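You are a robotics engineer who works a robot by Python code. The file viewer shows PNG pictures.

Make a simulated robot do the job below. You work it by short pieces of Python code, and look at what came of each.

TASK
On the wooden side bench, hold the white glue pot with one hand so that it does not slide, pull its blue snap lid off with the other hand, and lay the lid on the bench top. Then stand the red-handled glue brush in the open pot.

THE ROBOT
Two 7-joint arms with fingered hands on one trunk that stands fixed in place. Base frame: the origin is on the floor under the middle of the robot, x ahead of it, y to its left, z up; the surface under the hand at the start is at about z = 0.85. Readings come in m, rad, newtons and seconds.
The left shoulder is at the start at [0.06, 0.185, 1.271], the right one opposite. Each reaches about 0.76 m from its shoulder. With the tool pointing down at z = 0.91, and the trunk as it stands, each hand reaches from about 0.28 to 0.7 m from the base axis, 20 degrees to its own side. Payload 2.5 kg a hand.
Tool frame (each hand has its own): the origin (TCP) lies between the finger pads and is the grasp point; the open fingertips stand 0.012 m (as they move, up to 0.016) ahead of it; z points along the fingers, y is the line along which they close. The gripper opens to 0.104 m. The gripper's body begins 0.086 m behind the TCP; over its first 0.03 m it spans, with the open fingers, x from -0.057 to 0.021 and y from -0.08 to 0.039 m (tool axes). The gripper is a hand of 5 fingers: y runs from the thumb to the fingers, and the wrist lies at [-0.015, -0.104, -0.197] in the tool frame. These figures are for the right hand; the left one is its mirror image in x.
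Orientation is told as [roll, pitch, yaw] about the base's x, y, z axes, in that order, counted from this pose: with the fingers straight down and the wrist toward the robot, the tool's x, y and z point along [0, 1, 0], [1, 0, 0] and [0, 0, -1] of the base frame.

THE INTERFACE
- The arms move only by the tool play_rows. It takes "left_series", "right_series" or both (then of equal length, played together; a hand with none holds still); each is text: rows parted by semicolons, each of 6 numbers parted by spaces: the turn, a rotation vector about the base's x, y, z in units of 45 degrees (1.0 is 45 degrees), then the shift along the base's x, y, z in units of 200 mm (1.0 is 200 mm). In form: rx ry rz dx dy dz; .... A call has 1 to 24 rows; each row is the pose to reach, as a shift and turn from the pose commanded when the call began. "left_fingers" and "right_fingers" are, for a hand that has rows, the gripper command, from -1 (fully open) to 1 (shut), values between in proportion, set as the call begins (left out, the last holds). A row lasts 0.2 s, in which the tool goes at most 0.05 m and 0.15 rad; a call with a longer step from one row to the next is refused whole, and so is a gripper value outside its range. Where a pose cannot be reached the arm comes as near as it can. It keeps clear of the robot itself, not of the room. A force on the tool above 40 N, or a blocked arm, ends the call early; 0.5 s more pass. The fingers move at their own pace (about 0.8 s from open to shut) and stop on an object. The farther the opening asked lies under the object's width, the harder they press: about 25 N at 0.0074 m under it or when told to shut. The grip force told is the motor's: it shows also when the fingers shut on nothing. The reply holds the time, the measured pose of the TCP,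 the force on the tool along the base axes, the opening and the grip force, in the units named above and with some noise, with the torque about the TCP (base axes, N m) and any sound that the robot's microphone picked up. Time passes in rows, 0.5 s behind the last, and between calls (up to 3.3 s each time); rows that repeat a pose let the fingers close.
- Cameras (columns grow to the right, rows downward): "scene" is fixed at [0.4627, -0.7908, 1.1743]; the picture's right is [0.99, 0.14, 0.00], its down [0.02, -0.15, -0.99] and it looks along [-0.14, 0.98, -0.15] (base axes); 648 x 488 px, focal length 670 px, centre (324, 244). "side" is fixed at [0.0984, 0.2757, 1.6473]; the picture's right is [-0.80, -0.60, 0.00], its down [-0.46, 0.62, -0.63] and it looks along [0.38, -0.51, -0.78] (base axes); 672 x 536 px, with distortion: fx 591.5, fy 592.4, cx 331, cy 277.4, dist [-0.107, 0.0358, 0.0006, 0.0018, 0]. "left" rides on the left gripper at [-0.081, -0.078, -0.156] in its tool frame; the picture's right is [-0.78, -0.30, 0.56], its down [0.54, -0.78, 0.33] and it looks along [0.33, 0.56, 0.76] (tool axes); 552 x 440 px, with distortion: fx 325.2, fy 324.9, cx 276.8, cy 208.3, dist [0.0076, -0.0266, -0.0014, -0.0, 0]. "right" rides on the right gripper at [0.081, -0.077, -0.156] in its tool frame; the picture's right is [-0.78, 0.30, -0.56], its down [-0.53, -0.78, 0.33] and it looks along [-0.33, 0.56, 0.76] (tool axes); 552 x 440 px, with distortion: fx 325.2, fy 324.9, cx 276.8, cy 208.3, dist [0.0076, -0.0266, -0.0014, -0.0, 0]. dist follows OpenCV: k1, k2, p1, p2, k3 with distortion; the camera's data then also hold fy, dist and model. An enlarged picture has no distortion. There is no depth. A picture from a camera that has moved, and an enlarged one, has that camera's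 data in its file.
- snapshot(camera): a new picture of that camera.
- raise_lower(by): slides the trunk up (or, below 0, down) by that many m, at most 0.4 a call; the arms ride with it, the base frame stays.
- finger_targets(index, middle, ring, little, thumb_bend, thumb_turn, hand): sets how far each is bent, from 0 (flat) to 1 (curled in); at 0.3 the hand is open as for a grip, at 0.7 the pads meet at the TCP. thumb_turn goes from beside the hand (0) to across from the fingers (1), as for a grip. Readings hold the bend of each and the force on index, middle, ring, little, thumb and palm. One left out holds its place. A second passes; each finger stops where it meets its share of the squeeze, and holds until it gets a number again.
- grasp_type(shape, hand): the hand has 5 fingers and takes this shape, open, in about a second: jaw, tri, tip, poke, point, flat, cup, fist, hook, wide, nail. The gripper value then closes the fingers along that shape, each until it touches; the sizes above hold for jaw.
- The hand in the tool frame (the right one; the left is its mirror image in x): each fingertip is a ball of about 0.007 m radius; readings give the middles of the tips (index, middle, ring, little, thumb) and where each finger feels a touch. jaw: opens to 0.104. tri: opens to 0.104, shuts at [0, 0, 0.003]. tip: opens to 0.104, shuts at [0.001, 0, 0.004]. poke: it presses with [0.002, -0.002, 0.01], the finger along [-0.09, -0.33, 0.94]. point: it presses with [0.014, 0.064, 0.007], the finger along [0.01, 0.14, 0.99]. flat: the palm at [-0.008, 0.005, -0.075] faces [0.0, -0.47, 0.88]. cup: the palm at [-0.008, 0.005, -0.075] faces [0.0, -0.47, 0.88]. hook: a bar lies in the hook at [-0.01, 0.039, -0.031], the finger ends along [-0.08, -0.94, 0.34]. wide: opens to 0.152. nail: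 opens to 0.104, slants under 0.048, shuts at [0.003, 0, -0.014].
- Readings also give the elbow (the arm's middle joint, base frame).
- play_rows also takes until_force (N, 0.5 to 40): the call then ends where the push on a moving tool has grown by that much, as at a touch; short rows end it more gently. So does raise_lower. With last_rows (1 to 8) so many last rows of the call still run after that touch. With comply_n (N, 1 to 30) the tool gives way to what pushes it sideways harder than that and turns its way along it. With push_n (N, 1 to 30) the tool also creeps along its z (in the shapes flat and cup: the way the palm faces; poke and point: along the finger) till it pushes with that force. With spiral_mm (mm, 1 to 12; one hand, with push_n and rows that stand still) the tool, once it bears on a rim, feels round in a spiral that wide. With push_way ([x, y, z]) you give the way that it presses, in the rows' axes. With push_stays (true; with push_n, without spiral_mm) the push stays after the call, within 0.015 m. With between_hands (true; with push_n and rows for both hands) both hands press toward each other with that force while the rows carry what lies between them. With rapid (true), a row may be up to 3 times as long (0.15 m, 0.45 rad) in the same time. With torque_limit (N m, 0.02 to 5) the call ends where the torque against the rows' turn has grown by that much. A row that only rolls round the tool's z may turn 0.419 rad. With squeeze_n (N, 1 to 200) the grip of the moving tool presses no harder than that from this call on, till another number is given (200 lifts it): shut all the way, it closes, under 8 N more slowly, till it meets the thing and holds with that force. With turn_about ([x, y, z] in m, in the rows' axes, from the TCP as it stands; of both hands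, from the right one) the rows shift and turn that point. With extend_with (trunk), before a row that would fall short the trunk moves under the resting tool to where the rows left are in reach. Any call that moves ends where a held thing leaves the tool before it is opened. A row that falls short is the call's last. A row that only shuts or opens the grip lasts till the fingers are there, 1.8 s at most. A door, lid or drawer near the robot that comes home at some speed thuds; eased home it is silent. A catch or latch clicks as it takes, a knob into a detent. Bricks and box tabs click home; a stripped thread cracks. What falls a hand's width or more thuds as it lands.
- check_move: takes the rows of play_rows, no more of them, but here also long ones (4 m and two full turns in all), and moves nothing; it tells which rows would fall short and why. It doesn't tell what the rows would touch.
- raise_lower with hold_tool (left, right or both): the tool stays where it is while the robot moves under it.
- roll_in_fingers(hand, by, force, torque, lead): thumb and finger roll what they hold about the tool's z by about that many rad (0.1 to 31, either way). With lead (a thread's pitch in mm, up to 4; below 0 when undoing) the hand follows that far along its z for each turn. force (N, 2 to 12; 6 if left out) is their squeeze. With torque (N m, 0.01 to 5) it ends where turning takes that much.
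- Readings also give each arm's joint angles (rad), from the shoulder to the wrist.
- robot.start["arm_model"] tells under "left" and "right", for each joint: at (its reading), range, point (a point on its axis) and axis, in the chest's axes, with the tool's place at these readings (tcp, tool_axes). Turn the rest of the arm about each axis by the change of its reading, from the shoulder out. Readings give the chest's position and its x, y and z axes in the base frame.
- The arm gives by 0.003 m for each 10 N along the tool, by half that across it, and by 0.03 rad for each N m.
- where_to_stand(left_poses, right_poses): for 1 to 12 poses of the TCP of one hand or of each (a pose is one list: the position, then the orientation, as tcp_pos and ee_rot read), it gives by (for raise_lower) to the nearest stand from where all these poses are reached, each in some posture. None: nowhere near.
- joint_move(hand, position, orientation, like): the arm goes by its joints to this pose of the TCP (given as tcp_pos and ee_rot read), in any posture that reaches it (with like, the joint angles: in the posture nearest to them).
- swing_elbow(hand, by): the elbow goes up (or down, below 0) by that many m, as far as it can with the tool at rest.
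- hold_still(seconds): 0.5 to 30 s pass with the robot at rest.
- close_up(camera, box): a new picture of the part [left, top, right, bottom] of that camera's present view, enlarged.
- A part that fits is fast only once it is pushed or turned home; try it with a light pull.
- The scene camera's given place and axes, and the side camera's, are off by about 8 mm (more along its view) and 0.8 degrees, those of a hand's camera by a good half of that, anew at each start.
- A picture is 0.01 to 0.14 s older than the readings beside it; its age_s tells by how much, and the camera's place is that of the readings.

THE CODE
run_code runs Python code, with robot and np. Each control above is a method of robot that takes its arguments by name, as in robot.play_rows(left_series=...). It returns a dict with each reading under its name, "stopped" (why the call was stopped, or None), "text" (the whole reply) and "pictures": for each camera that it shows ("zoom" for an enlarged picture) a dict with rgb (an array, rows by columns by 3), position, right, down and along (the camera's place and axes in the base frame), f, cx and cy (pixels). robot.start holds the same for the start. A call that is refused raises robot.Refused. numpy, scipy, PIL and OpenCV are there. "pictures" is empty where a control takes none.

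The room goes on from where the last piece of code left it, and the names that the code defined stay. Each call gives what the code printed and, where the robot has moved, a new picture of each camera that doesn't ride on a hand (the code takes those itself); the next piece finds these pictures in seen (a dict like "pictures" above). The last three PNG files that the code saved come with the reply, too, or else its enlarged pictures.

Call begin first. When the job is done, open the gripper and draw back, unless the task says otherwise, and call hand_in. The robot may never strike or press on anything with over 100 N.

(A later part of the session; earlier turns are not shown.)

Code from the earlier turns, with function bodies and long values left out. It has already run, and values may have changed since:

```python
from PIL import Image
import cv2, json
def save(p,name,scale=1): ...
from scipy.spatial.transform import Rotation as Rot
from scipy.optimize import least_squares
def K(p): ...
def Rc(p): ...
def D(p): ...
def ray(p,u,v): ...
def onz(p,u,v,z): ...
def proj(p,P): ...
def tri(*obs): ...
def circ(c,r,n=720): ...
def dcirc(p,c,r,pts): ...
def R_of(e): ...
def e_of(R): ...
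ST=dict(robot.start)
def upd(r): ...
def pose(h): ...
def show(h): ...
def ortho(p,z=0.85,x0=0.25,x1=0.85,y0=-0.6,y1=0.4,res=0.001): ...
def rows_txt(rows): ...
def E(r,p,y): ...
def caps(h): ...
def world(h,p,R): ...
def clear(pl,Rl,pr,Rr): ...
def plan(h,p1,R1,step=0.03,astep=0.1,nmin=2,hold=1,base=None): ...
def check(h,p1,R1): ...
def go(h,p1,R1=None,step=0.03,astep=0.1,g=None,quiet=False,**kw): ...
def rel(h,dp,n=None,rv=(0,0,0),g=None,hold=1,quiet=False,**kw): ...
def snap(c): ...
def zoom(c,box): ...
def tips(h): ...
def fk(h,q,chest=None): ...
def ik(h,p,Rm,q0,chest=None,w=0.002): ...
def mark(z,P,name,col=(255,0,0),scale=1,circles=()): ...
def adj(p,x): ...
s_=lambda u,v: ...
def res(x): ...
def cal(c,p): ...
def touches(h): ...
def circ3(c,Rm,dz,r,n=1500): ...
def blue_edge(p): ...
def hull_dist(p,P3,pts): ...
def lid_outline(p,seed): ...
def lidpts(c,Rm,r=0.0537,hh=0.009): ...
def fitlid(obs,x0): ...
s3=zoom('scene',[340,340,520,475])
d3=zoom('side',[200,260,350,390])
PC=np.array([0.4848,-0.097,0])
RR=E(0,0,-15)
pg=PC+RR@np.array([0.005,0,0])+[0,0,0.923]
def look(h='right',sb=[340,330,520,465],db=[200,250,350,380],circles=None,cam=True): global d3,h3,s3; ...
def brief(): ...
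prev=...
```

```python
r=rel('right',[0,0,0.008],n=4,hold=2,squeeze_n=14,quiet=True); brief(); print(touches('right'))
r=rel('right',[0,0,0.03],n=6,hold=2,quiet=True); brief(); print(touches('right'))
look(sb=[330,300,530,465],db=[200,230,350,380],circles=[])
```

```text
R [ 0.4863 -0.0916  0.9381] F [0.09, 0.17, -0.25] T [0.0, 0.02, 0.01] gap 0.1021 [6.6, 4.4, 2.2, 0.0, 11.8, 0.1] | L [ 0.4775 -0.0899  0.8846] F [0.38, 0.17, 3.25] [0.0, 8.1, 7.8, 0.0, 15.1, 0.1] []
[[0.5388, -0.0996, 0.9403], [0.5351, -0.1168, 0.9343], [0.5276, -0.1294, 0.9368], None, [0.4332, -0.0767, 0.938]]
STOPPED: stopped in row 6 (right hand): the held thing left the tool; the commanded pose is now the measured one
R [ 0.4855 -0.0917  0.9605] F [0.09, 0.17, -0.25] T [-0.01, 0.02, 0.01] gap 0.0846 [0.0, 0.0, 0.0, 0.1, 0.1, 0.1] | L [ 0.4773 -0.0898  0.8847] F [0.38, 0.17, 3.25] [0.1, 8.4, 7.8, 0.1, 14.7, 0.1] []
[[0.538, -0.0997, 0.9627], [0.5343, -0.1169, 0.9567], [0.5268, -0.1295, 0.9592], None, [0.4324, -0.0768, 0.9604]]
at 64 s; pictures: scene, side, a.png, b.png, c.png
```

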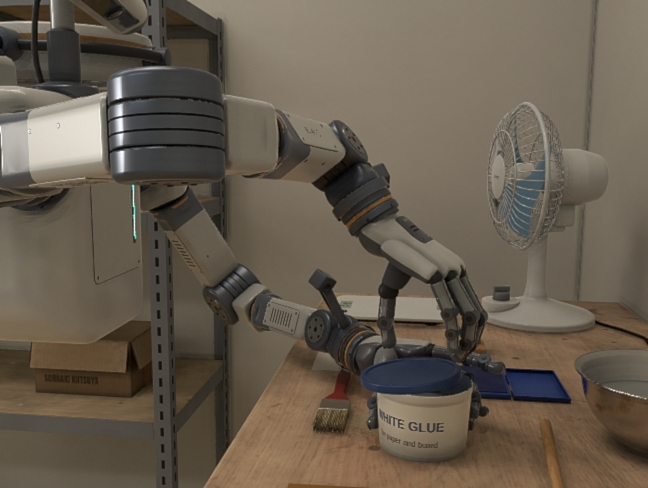

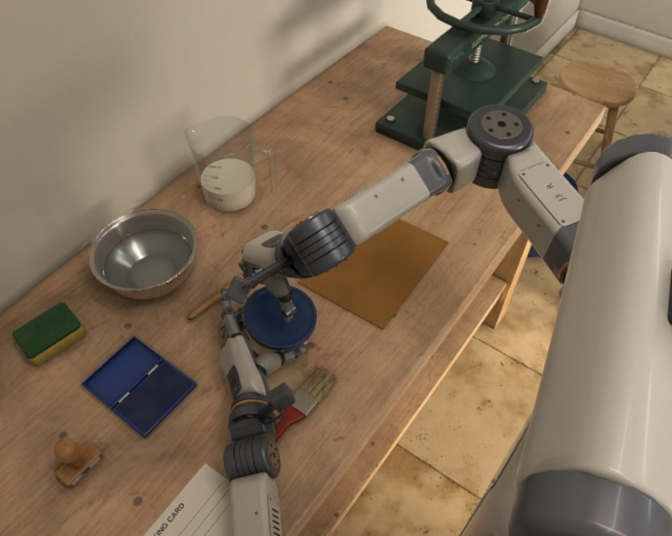

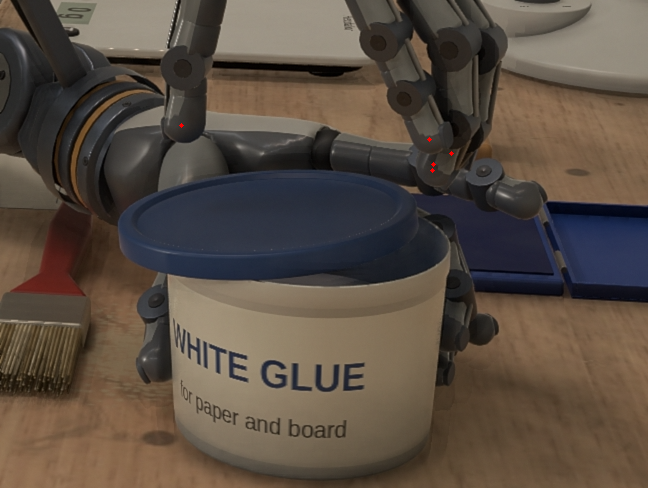

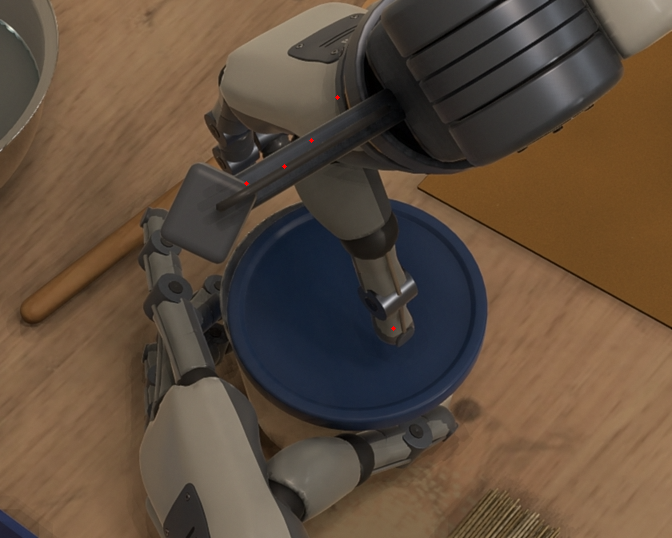

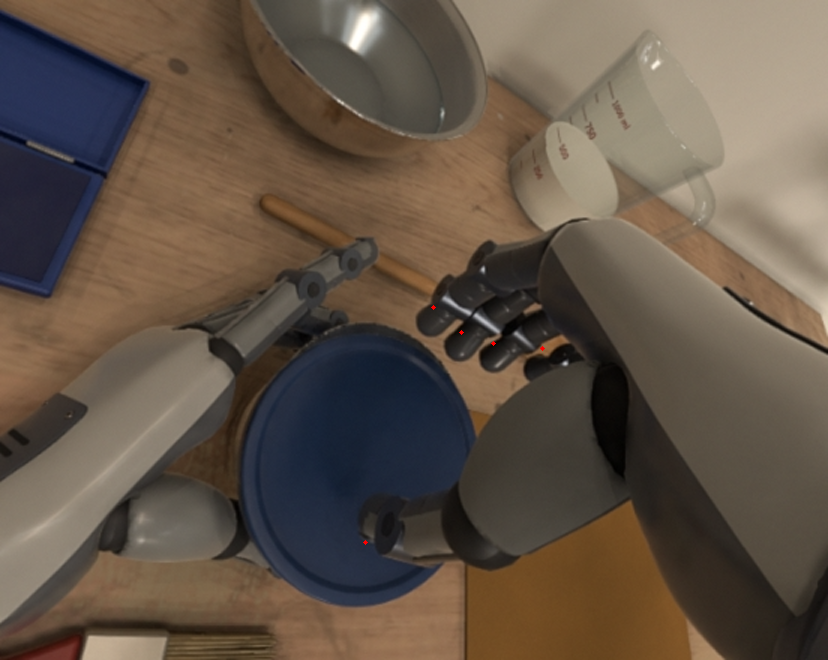

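```python
def upd(r):
    for k in('left_touch','right_touch','left_mean force','right_mean force'): ST.pop(k,None)
    for k,v in r.items():
        if k not in('pictures',): ST[k]=v
    if r.get('stopped'): print('STOPPED:',r['stopped'])
    for l in r.get('text','').split('\n'):
        if 'heard' in l: print(l)
    return r
rel('right',[0,-0.06,0.045],g=-0.75,squeeze_n=200)
s3=zoom('scene',[345,340,495,450]); d3=zoom('side',[215,260,340,370]); h3=snap('right'); l3=snap('left')
def rim_outline(p,seed): return lid_outline(p,seed)
save(s3,'a.png');save(d3,'b.png');save(h3,'c.png',1.5)
```

```text
right pos [ 0.4863 -0.1523  1.006 ] rot [  0.3  -0.1 -15.5] F [-0.1, 0.1, -0.4] T [-0.04, 0.02, 0.03] gap 0.1324 grip 0.1 ff [0.0, 0.0, 0.0, 0.0, 0.1, 0.0]
at 68 s; pictures: scene, side, a.png, b.png, c.png
```

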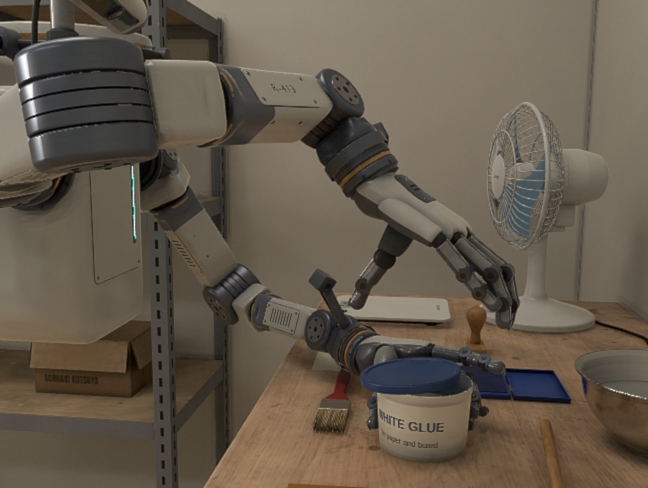

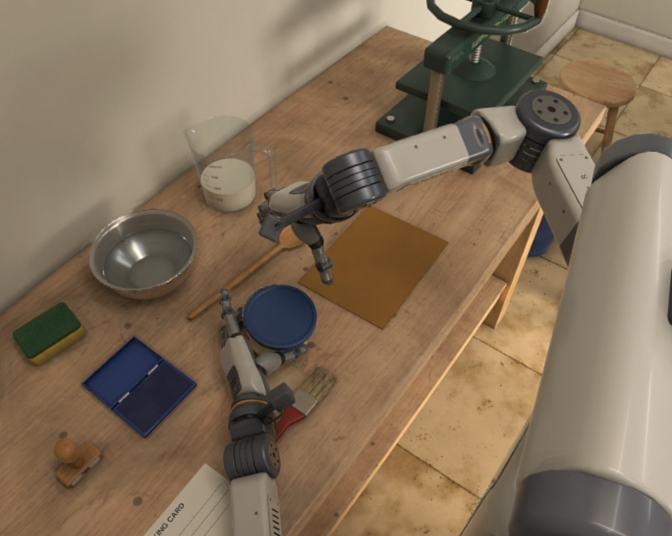

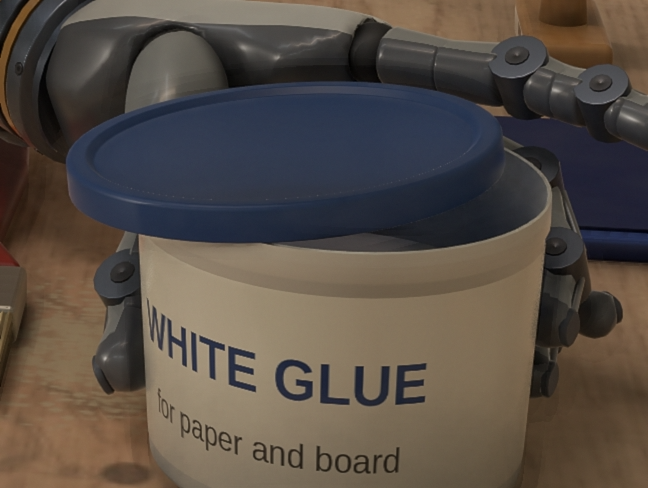

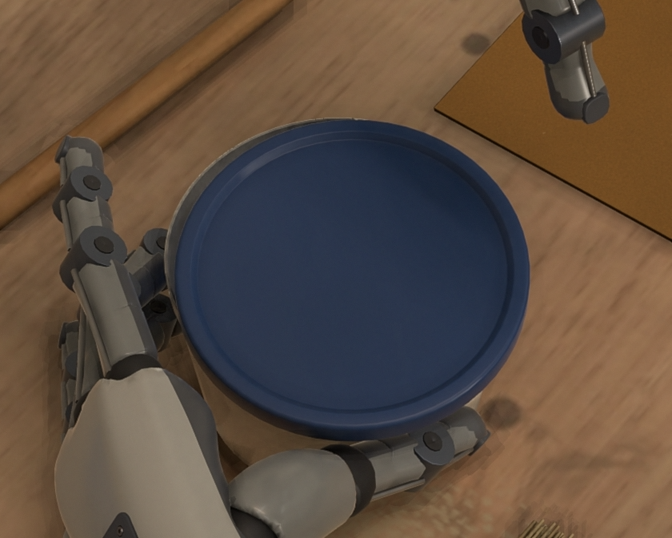

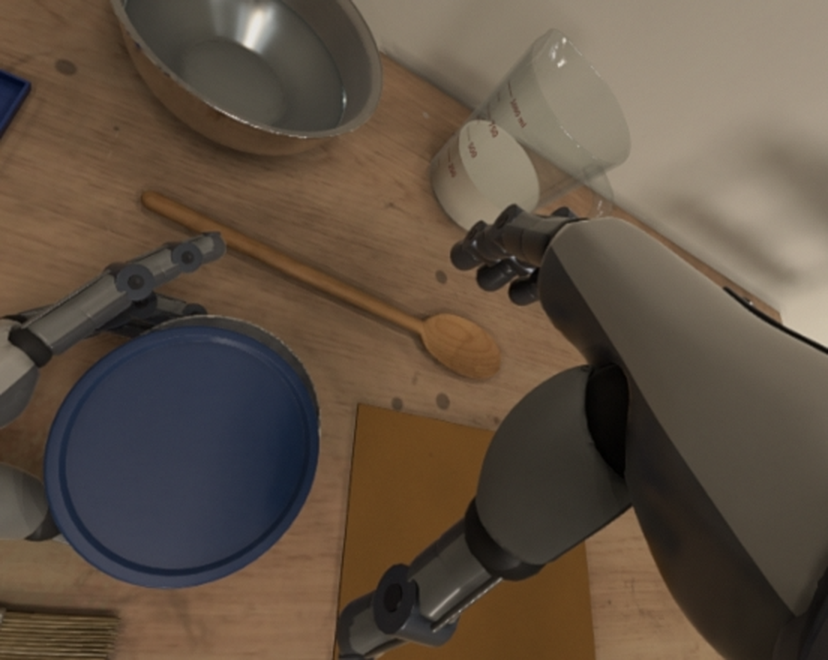

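```python
oa=lid_outline(s3,(280,150)); oa=oa[~((oa[:,0]>330)&(oa[:,1]>110))]
oa=np.r_[oa,[(503,135),(504,165),(480,195),(440,215),(380,232),(320,239),(490,112)]]
xl=fitlid([(cal('scene',s3),oa),(cal('side',d3),lid_outline(d3,(350,270))),(cal('right',h3),lid_outline(h3,(120,300)))],[.47,-.097,.931,0,-0.1])
rimA=[(510,150),(540,168),(552,195),(540,218),(500,239),(440,250),(380,253),(300,248)]
rimB=[(165,250),(178,205),(215,160),(270,129),(340,118)]
rimC=[s_(*q) for q in[(215,315),(260,325),(300,360),(318,405)]]
def f(x): return np.r_[dcirc(cal('scene',s3),(x[0],x[1],x[2]),x[3],rimA),dcirc(cal('side',d3),x[:3],x[3],rimB),3*dcirc(cal('right',h3),x[:3],x[3],rimC),(x[0]-.4848)*3000,(x[1]+.097)*3000]
s=least_squares(f,[.4848,-.097,.924,.051],x_scale=1e-3); print(s.x,np.abs(s.fun).max())
P=lidpts(xl[:3],Rot.from_rotvec([xl[3],xl[4],0]).as_matrix())
mark(cal('scene',s3),P[200::5],'a.png'); mark(cal('side',d3),P[200::5],'b.png')
```

```text
lid top [ 0.4702 -0.0918  0.9307] tilt deg [-3.18 -6.12] med res 0.54
[ 0.4852 -0.0976  0.9234  0.0505] 4.830585515913231
at 68 s; pictures: a.png, b.png
```

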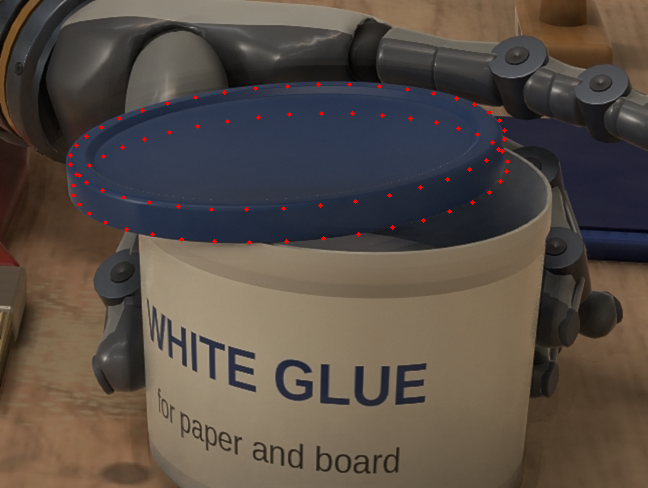

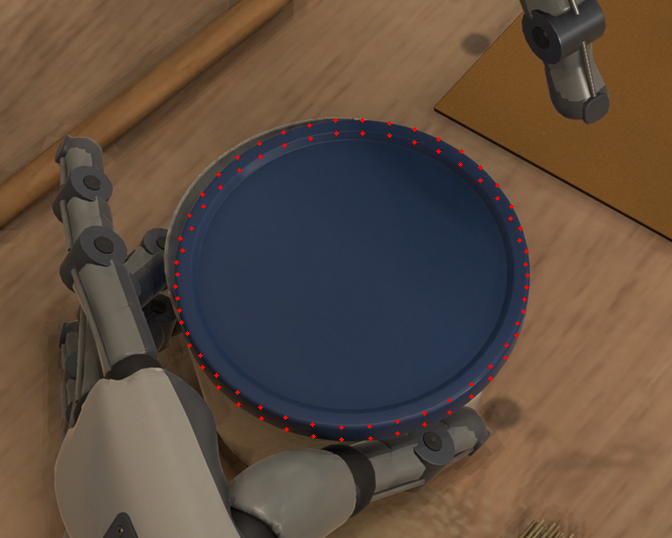

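```python
go('right',[0.48,-0.2,1.03],E(0,0,0))
ims=[]
def handpic(tag):
    z=zoom('scene',[335,225,535,345]); im=np.asarray(z['rgb']).astype(np.uint8).copy()
    for q in proj(cal('scene',z),tips('right')): cv2.circle(im,(int(q[0]),int(q[1])),2,(255,0,0),-1)
    cv2.putText(im,tag,(5,20),0,0.7,(255,255,0),2); ims.append(im); print(tag,ST['right_finger_gap'],ST['right_bend'],ST['right_fingertips'])
rel('right',[0,0,0],n=3,g=-0.41,quiet=True); handpic('wide -0.41')
rel('right',[0,0,0],n=3,g=-0.68,quiet=True); handpic('wide -0.68')
upd(robot.finger_targets(index=.42,middle=.42,ring=.42,hand='right')); handpic('fingers .42')
upd(robot.finger_targets(thumb_bend=.15,hand='right')); handpic('thumb .15')
Image.fromarray(np.vstack([np.hstack(ims[:2]),np.hstack(ims[2:])])).save('a.png')
```

```text
right pos [ 0.4798 -0.199   1.0277] rot [ 0.1 -0.1  0.3] F [0.4, -0.6, -0.1] T [0.01, 0.01, -0.01] gap 0.1324 grip 0.1 ff [0.1, 0.0, 0.0, 0.0, 0.1, 0.0]
wide -0.41 0.1081 [0.29, 0.29, 0.29, 0.29, 0.38, 0.97] [[0.0058, 0.0592, 0.0021], [-0.0109, 0.0607, 0.0027], [-0.027, 0.0616, -0.0014], [-0.0433, 0.0584, -0.0197], [0.0011, -0.0608, -0.0002]]
wide -0.68 0.1276 [0.24, 0.24, 0.22, 0.17, 0.0, 1.0] [[0.0062, 0.0702, -0.0037], [-0.0109, 0.0711, -0.0037], [-0.028, 0.0712, -0.0067], [-0.0428, 0.0672, -0.0259], [0.0001, -0.0707, -0.0047]]
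fingers .42 0.1007 [0.42, 0.42, 0.42, 0.16, 0.1, 1.0] [[0.0061, 0.0442, 0.0046], [-0.0105, 0.0435, 0.0039], [-0.0272, 0.0451, 0.0], [-0.0428, 0.0672, -0.0259], [0.0001, -0.0707, -0.0047]]
thumb .15 0.0966 [0.42, 0.42, 0.42, 0.16, 0.29, 1.0] [[0.0061, 0.0442, 0.0046], [-0.0105, 0.0435, 0.0039], [-0.0272, 0.0451, 0.0], [-0.0428, 0.0672, -0.0259], [-0.0141, -0.0662, -0.0031]]
at 74 s; pictures: scene, side, a.png
```

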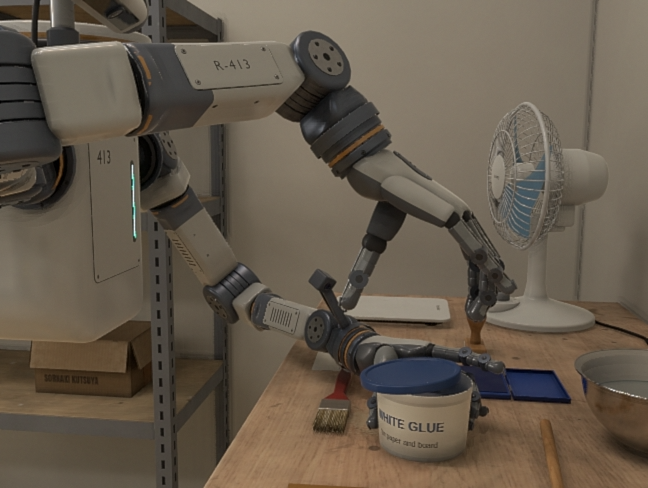

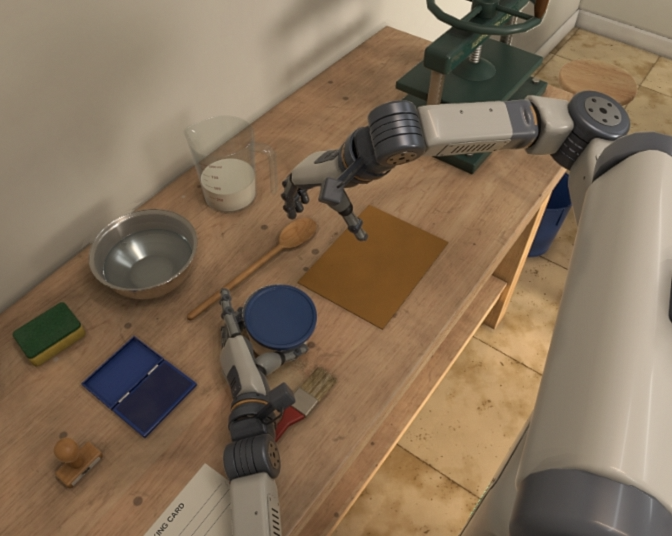

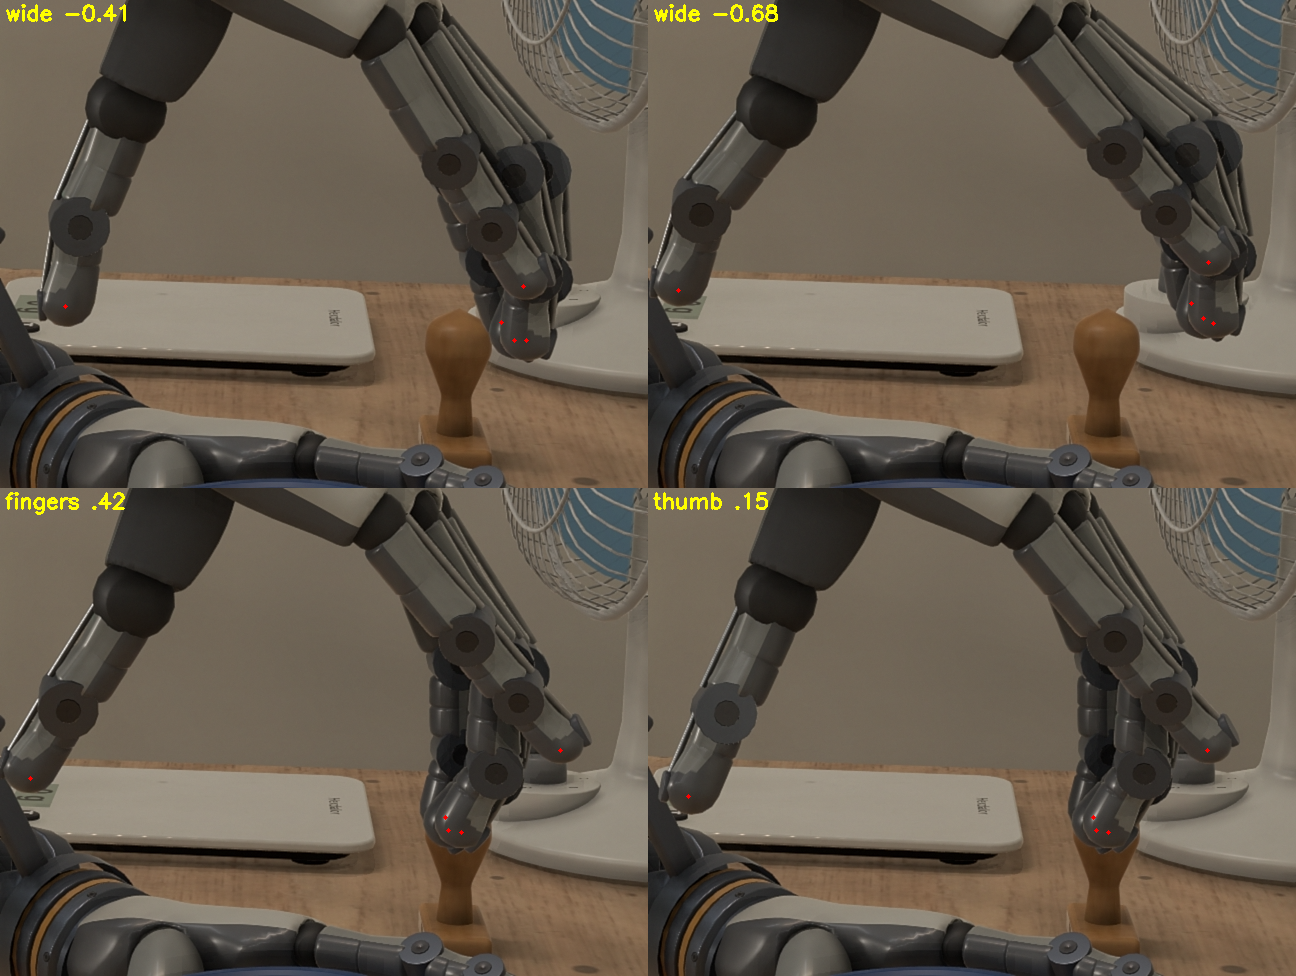

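```python
ims=[]
rel('right',[0,0,0],n=4,g=-0.41,quiet=True); print(ST['right_shape'])
for tb,fb in((.33,.27),(.42,.21),(.5,.16),(.58,.1)):
    upd(robot.finger_targets(index=fb,middle=fb,ring=fb,little=0.0,thumb_bend=tb,hand='right')); handpic('t%.2f f%.2f'%(tb,fb))
Image.fromarray(np.vstack([np.hstack(ims[:2]),np.hstack(ims[2:])])).save('a.png')
```

```text
wide
t0.33 f0.27 0.1044 [0.28, 0.27, 0.27, 0.11, 0.33, 0.97] [[0.0055, 0.0619, 0.0006], [-0.0106, 0.0637, 0.0026], [-0.0287, 0.0627, -0.0015], [-0.0515, 0.0699, -0.029], [0.0008, -0.0563, 0.0026]]
t0.42 f0.21 0.1096 [0.21, 0.21, 0.21, 0.0, 0.1, 1.0] [[0.0069, 0.0704, -0.0033], [-0.0103, 0.0739, 0.0006], [-0.0291, 0.0725, -0.004], [-0.0531, 0.0764, -0.0367], [0.0018, -0.0532, 0.0015]]
t0.50 f0.16 0.1128 [0.17, 0.16, 0.16, 0.0, 0.33, 1.0] [[0.0079, 0.0787, -0.0073], [-0.0117, 0.0836, -0.0026], [-0.0294, 0.0779, -0.0078], [-0.0531, 0.0764, -0.0367], [0.0022, -0.0502, 0.003]]
t0.58 f0.10 0.1139 [0.1, 0.1, 0.1, 0.0, 0.33, 1.0] [[0.0082, 0.0863, -0.0128], [-0.0114, 0.0912, -0.0069], [-0.0317, 0.0862, -0.0134], [-0.0531, 0.0764, -0.0367], [0.0039, -0.0428, 0.005]]
at 80 s; pictures: scene, side, a.png
```

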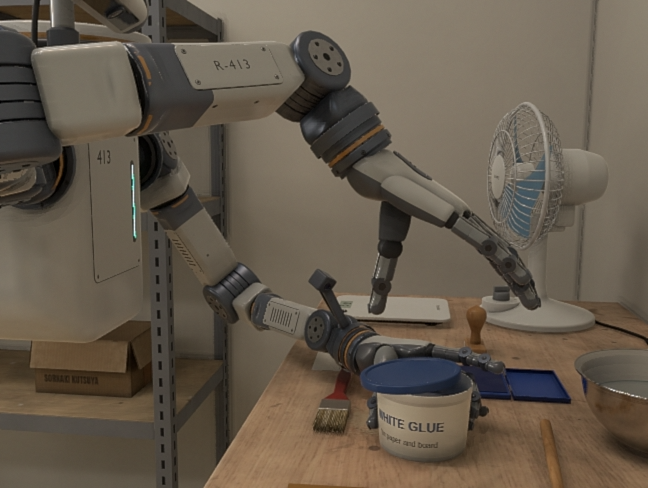

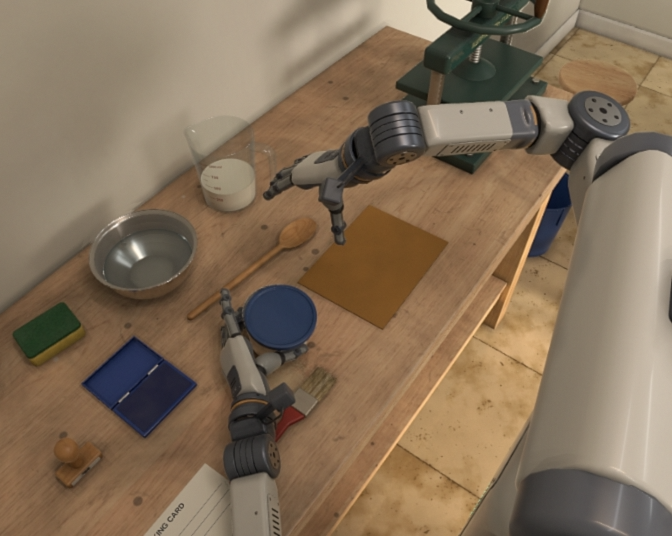

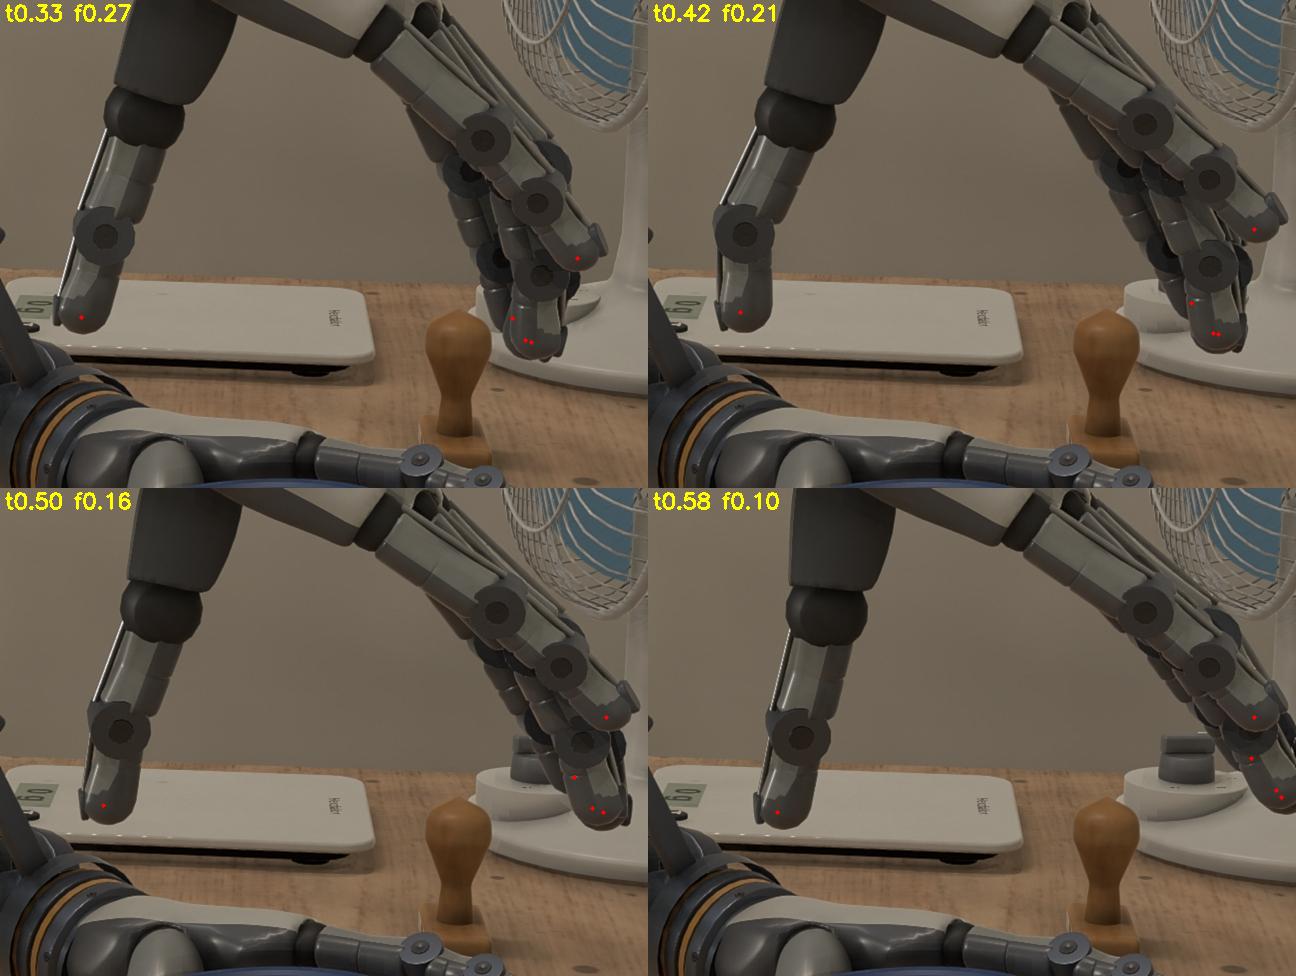

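```python
upd(robot.grasp_type(shape='wide',hand='right'))
rel('right',[0,0,0],n=3,g=-0.63,quiet=True)
RG=E(2,-10,-20); u=np.array([np.cos(np.radians(-20)),np.sin(np.radians(-20)),0]); w=np.array([-u[1],u[0],0])
LC=np.array([0.4702,-0.0918,0.9307])
tc=np.array([[.0058,.0592,.0021],[-.0109,.0607,.0027],[-.027,.0616,-.0014],[.0011,-.0608,-.0002]])
pg=LC-0.005*u+0.006*w; pg[2]=0.932-(RG@tc[1])[2]; print(pg); print(tc@RG.T+pg)
print([(float(a),b) for a,b in clear(*pose('left'),pg-[0,0,.004],RG)][:6])
check('right',pg,RG)
go('right',pg+[0,0,0.04],RG,step=0.02); go('right',pg+[0,0,0.015],RG,step=0.006); print(tips('right'))
look(sb=[335,320,515,455],db=[200,245,350,375],circles=[])
```

```text
[ 0.4676 -0.0845  0.9245]
[[ 0.5247 -0.099   0.9329]
 [ 0.5205 -0.1152  0.932 ]
 [ 0.5152 -0.1306  0.9356]
 [ 0.4116 -0.0629  0.9142]]
[(0.008, ('index', 'index')), (0.012, ('thumb', 'thumb')), (0.017, ('index', 'middle')), (0.025, ('middle', 'index')), (0.027, ('cam', 'cam')), (0.033, ('index', 'ring'))]
every row is in reach
right fingertips at the last pose, as now bent (base frame): [[0.532, -0.102, 0.941], [0.527, -0.119, 0.939], [0.522, -0.135, 0.943], [0.509, -0.147, 0.96], [0.403, -0.061, 0.918]]
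right pos [ 0.4674 -0.0832  0.9668] rot [  2.1  -9.9 -20.2] F [0.2, 0.6, 0.8] T [0.01, -0.03, 0.01] gap 0.1243 grip 0.0 ff [0.1, 0.0, 0.1, 0.0, 0.0, 0.0]
right pos [ 0.4679 -0.0857  0.9395] rot [  2.1  -9.9 -20.2] F [0.6, -0.4, 0.1] T [0.02, -0.02, -0.04] gap 0.1243 grip 0.0 ff [0.0, 0.0, 0.0, 0.1, 0.1, 0.1]
[[ 0.532  -0.1032  0.9544]
 [ 0.5277 -0.1202  0.9532]
 [ 0.5216 -0.1352  0.9562]
 [ 0.5094 -0.148   0.974 ]
 [ 0.4032 -0.0617  0.9313]]
at 87 s; pictures: scene, side, a.png, b.png, c.png
```

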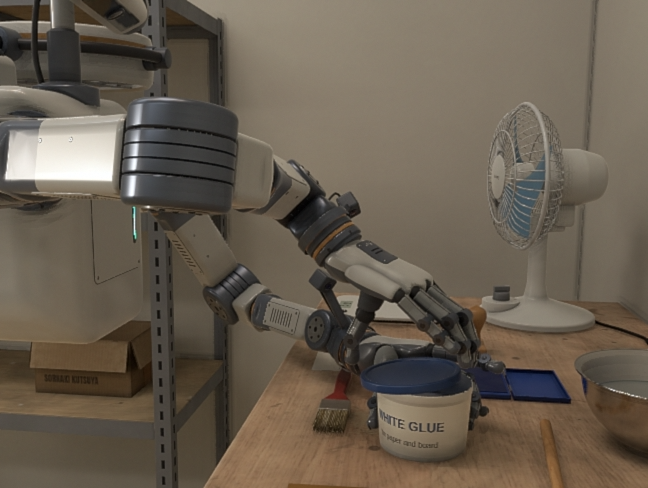

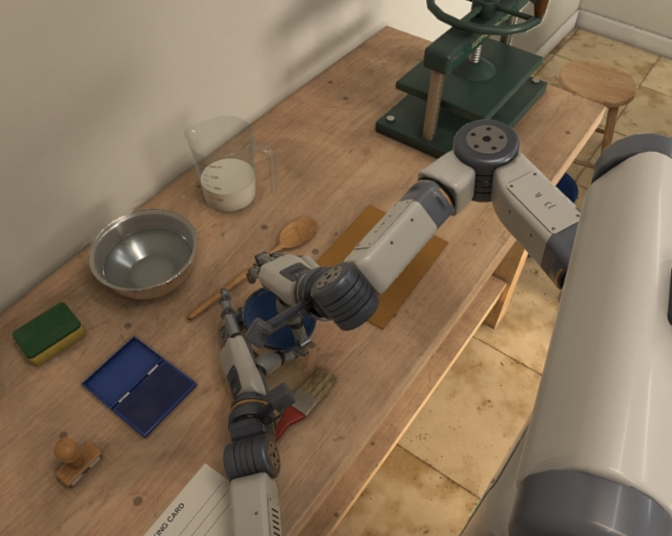

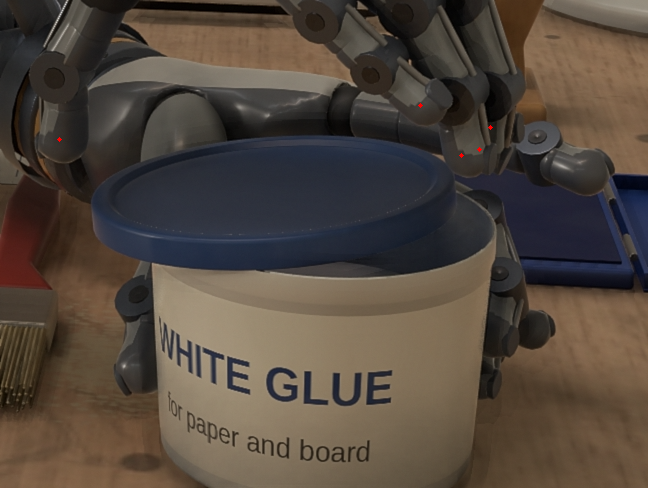

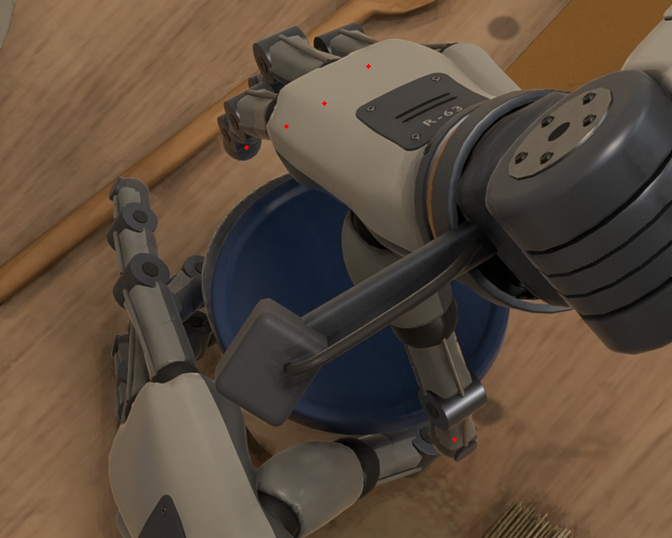

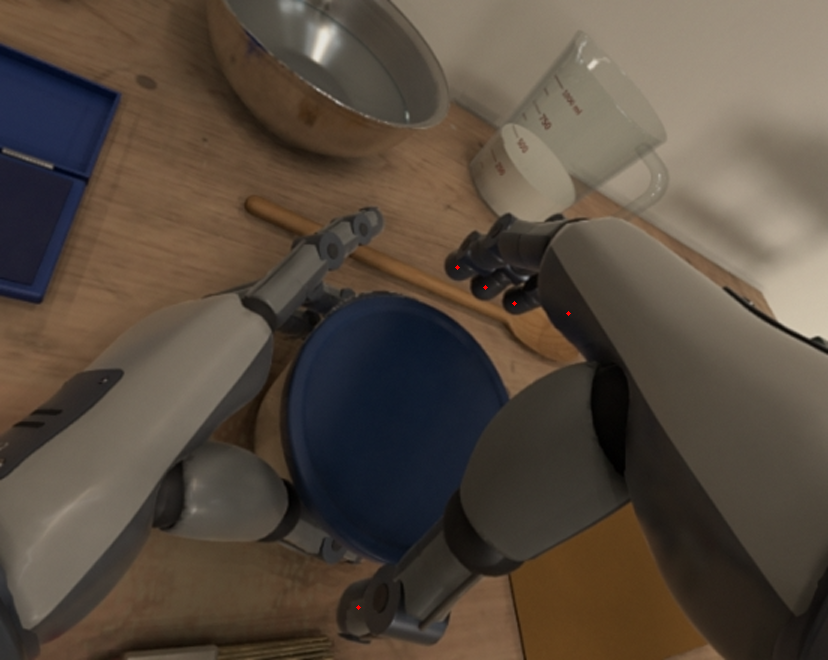

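```python
rel('right',[0,0,-0.015],n=6,until_force=2.5); print(tips('right'))
rel('right',[0,0,0],n=3,g=-0.53,squeeze_n=4); print(tips('right'),touches('right'))
rel('right',[0,0,0],n=3,g=-0.45); print(tips('right'),touches('right'))
look(sb=[335,320,515,455],db=[200,245,350,375],circles=[])
```

```text
right pos [ 0.4671 -0.0858  0.9229] rot [  2.1  -9.9 -20.2] F [0.3, -0.1, 0.0] T [0.0, 0.01, 0.01] gap 0.1243 grip 0.0 ff [0.0, 0.1, 0.0, 0.0, 0.0, 0.0]
[[ 0.5312 -0.1033  0.9378]
 [ 0.5269 -0.1203  0.9366]
 [ 0.5208 -0.1353  0.9396]
 [ 0.5086 -0.1481  0.9574]
 [ 0.4024 -0.0618  0.9147]]
right pos [ 0.467  -0.0858  0.923 ] rot [  2.1  -9.9 -20.2] F [-0.4, -0.1, -0.1] T [-0.01, -0.01, -0.01] gap 0.1177 grip 0.1 ff [0.0, 0.1, 0.1, 0.0, 0.0, 0.1]
[[ 0.5284 -0.1021  0.9355]
 [ 0.525  -0.1184  0.9337]
 [ 0.5184 -0.1346  0.9361]
 [ 0.5028 -0.1448  0.9503]
 [ 0.4063 -0.0639  0.9142]] []
right pos [ 0.4669 -0.0858  0.9231] rot [  2.1  -9.9 -20.2] F [-0.7, 0.8, 0.5] T [-0.01, -0.02, 0.01] gap 0.1118 grip 4.0 ff [2.1, 0.9, 0.1, 0.0, 3.2, 0.1]
[[ 0.5261 -0.1016  0.933 ]
 [ 0.5212 -0.1165  0.9313]
 [ 0.5107 -0.1313  0.9328]
 [ 0.4989 -0.1448  0.9502]
 [ 0.4127 -0.066   0.9119]] [[0.5201, -0.0982, 0.9359], [0.5151, -0.1155, 0.9303], None, None, [0.4167, -0.0663, 0.9197]]
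at 92 s; pictures: scene, side, a.png, b.png, c.png
```

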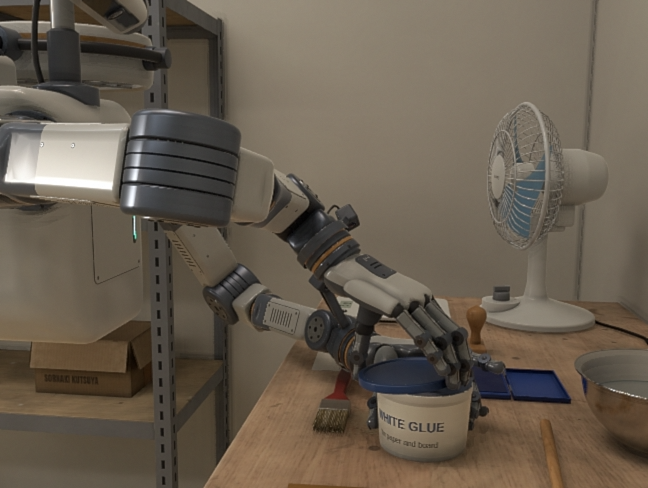

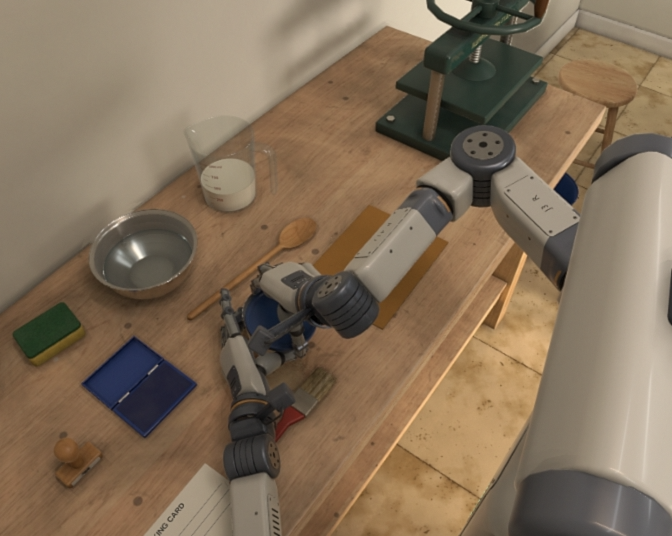

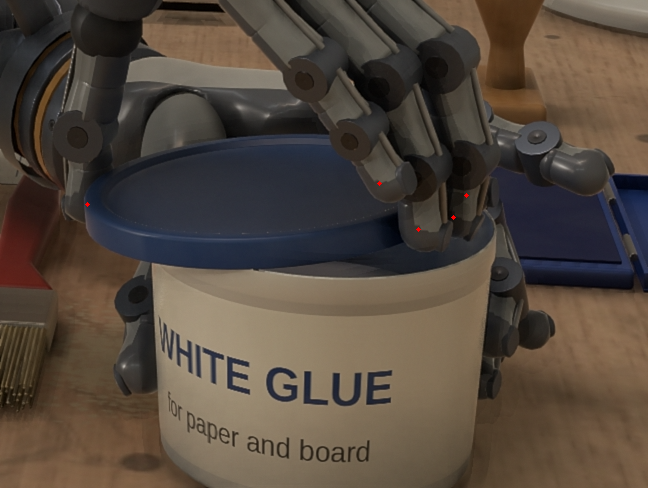

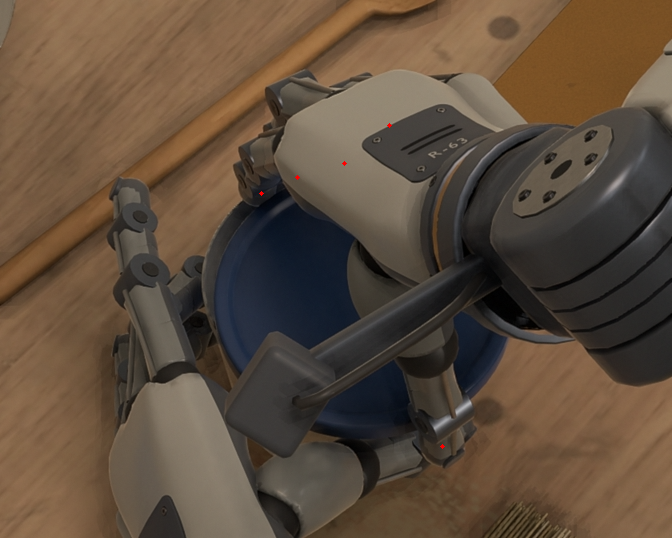

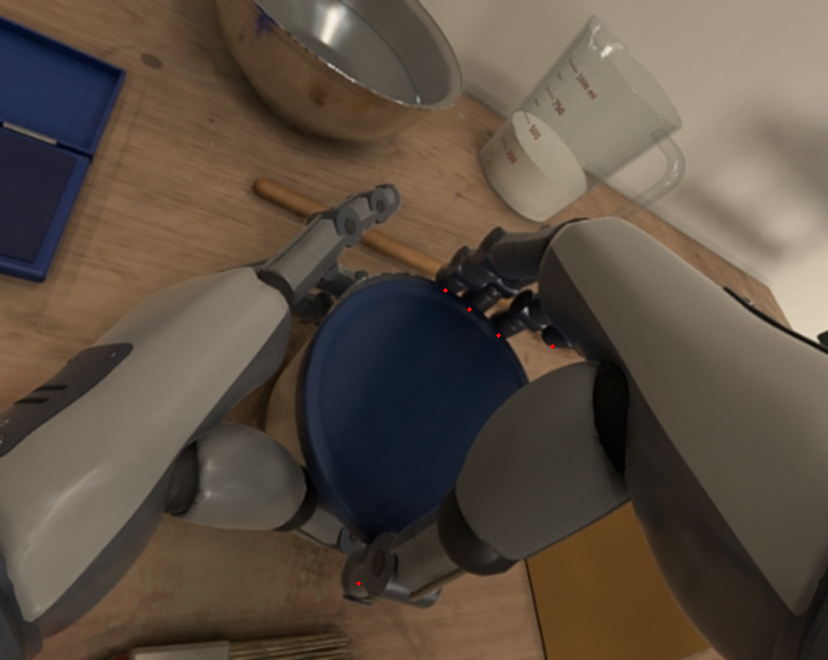

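```python
rel('right',[0,0,0],n=3,g=-0.51); print(tips('right'),touches('right'))
rel('right',-0.001*u+[0,0,-0.003],n=3,until_force=2); print(tips('right'),touches('right'))
rel('right',[0,0,0],n=5,g=1,squeeze_n=5); print(tips('right'),touches('right'))
look(sb=[335,320,515,455],db=[200,245,350,375],circles=[])
```

```text
right pos [ 0.4679 -0.0855  0.9227] rot [  2.1  -9.9 -20.2] F [-0.4, 0.2, 0.2] T [0.01, 0.02, 0.03] gap 0.1153 grip 0.1 ff [0.0, 0.1, 0.0, 0.0, 0.1, 0.1]
[[ 0.5295 -0.1029  0.935 ]
 [ 0.5226 -0.1167  0.9318]
 [ 0.5167 -0.1339  0.9327]
 [ 0.5035 -0.1453  0.9519]
 [ 0.4102 -0.0647  0.9122]] []
right pos [ 0.4665 -0.0875  0.9212] rot [  2.1  -9.9 -20.2] F [-0.7, -0.4, 0.1] T [0.0, 0.0, -0.01] gap 0.116 grip 0.1 ff [0.0, 0.0, 0.0, 0.0, 0.1, 0.0]
[[ 0.5275 -0.1039  0.933 ]
 [ 0.5222 -0.1195  0.93  ]
 [ 0.5168 -0.1359  0.9338]
 [ 0.5049 -0.148   0.9531]
 [ 0.4073 -0.0655  0.9116]] []
right pos [ 0.4674 -0.0866  0.9227] rot [  2.2 -10.  -20.1] F [0.3, -0.9, 4.0] T [0.06, -0.05, -0.01] gap 0.1053 grip 5.1 ff [8.1, 1.5, 1.1, 0.1, 8.5, 0.0]
[[ 0.5263 -0.1019  0.9312]
 [ 0.5199 -0.1173  0.929 ]
 [ 0.5092 -0.1309  0.9315]
 [ 0.5006 -0.1455  0.947 ]
 [ 0.4094 -0.0645  0.9116]] [[0.5189, -0.0988, 0.9351], [0.5147, -0.1147, 0.9275], [0.5049, -0.1285, 0.9299], None, [0.4162, -0.0674, 0.9246]]
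at 96 s; pictures: scene, side, a.png, b.png, c.png
```

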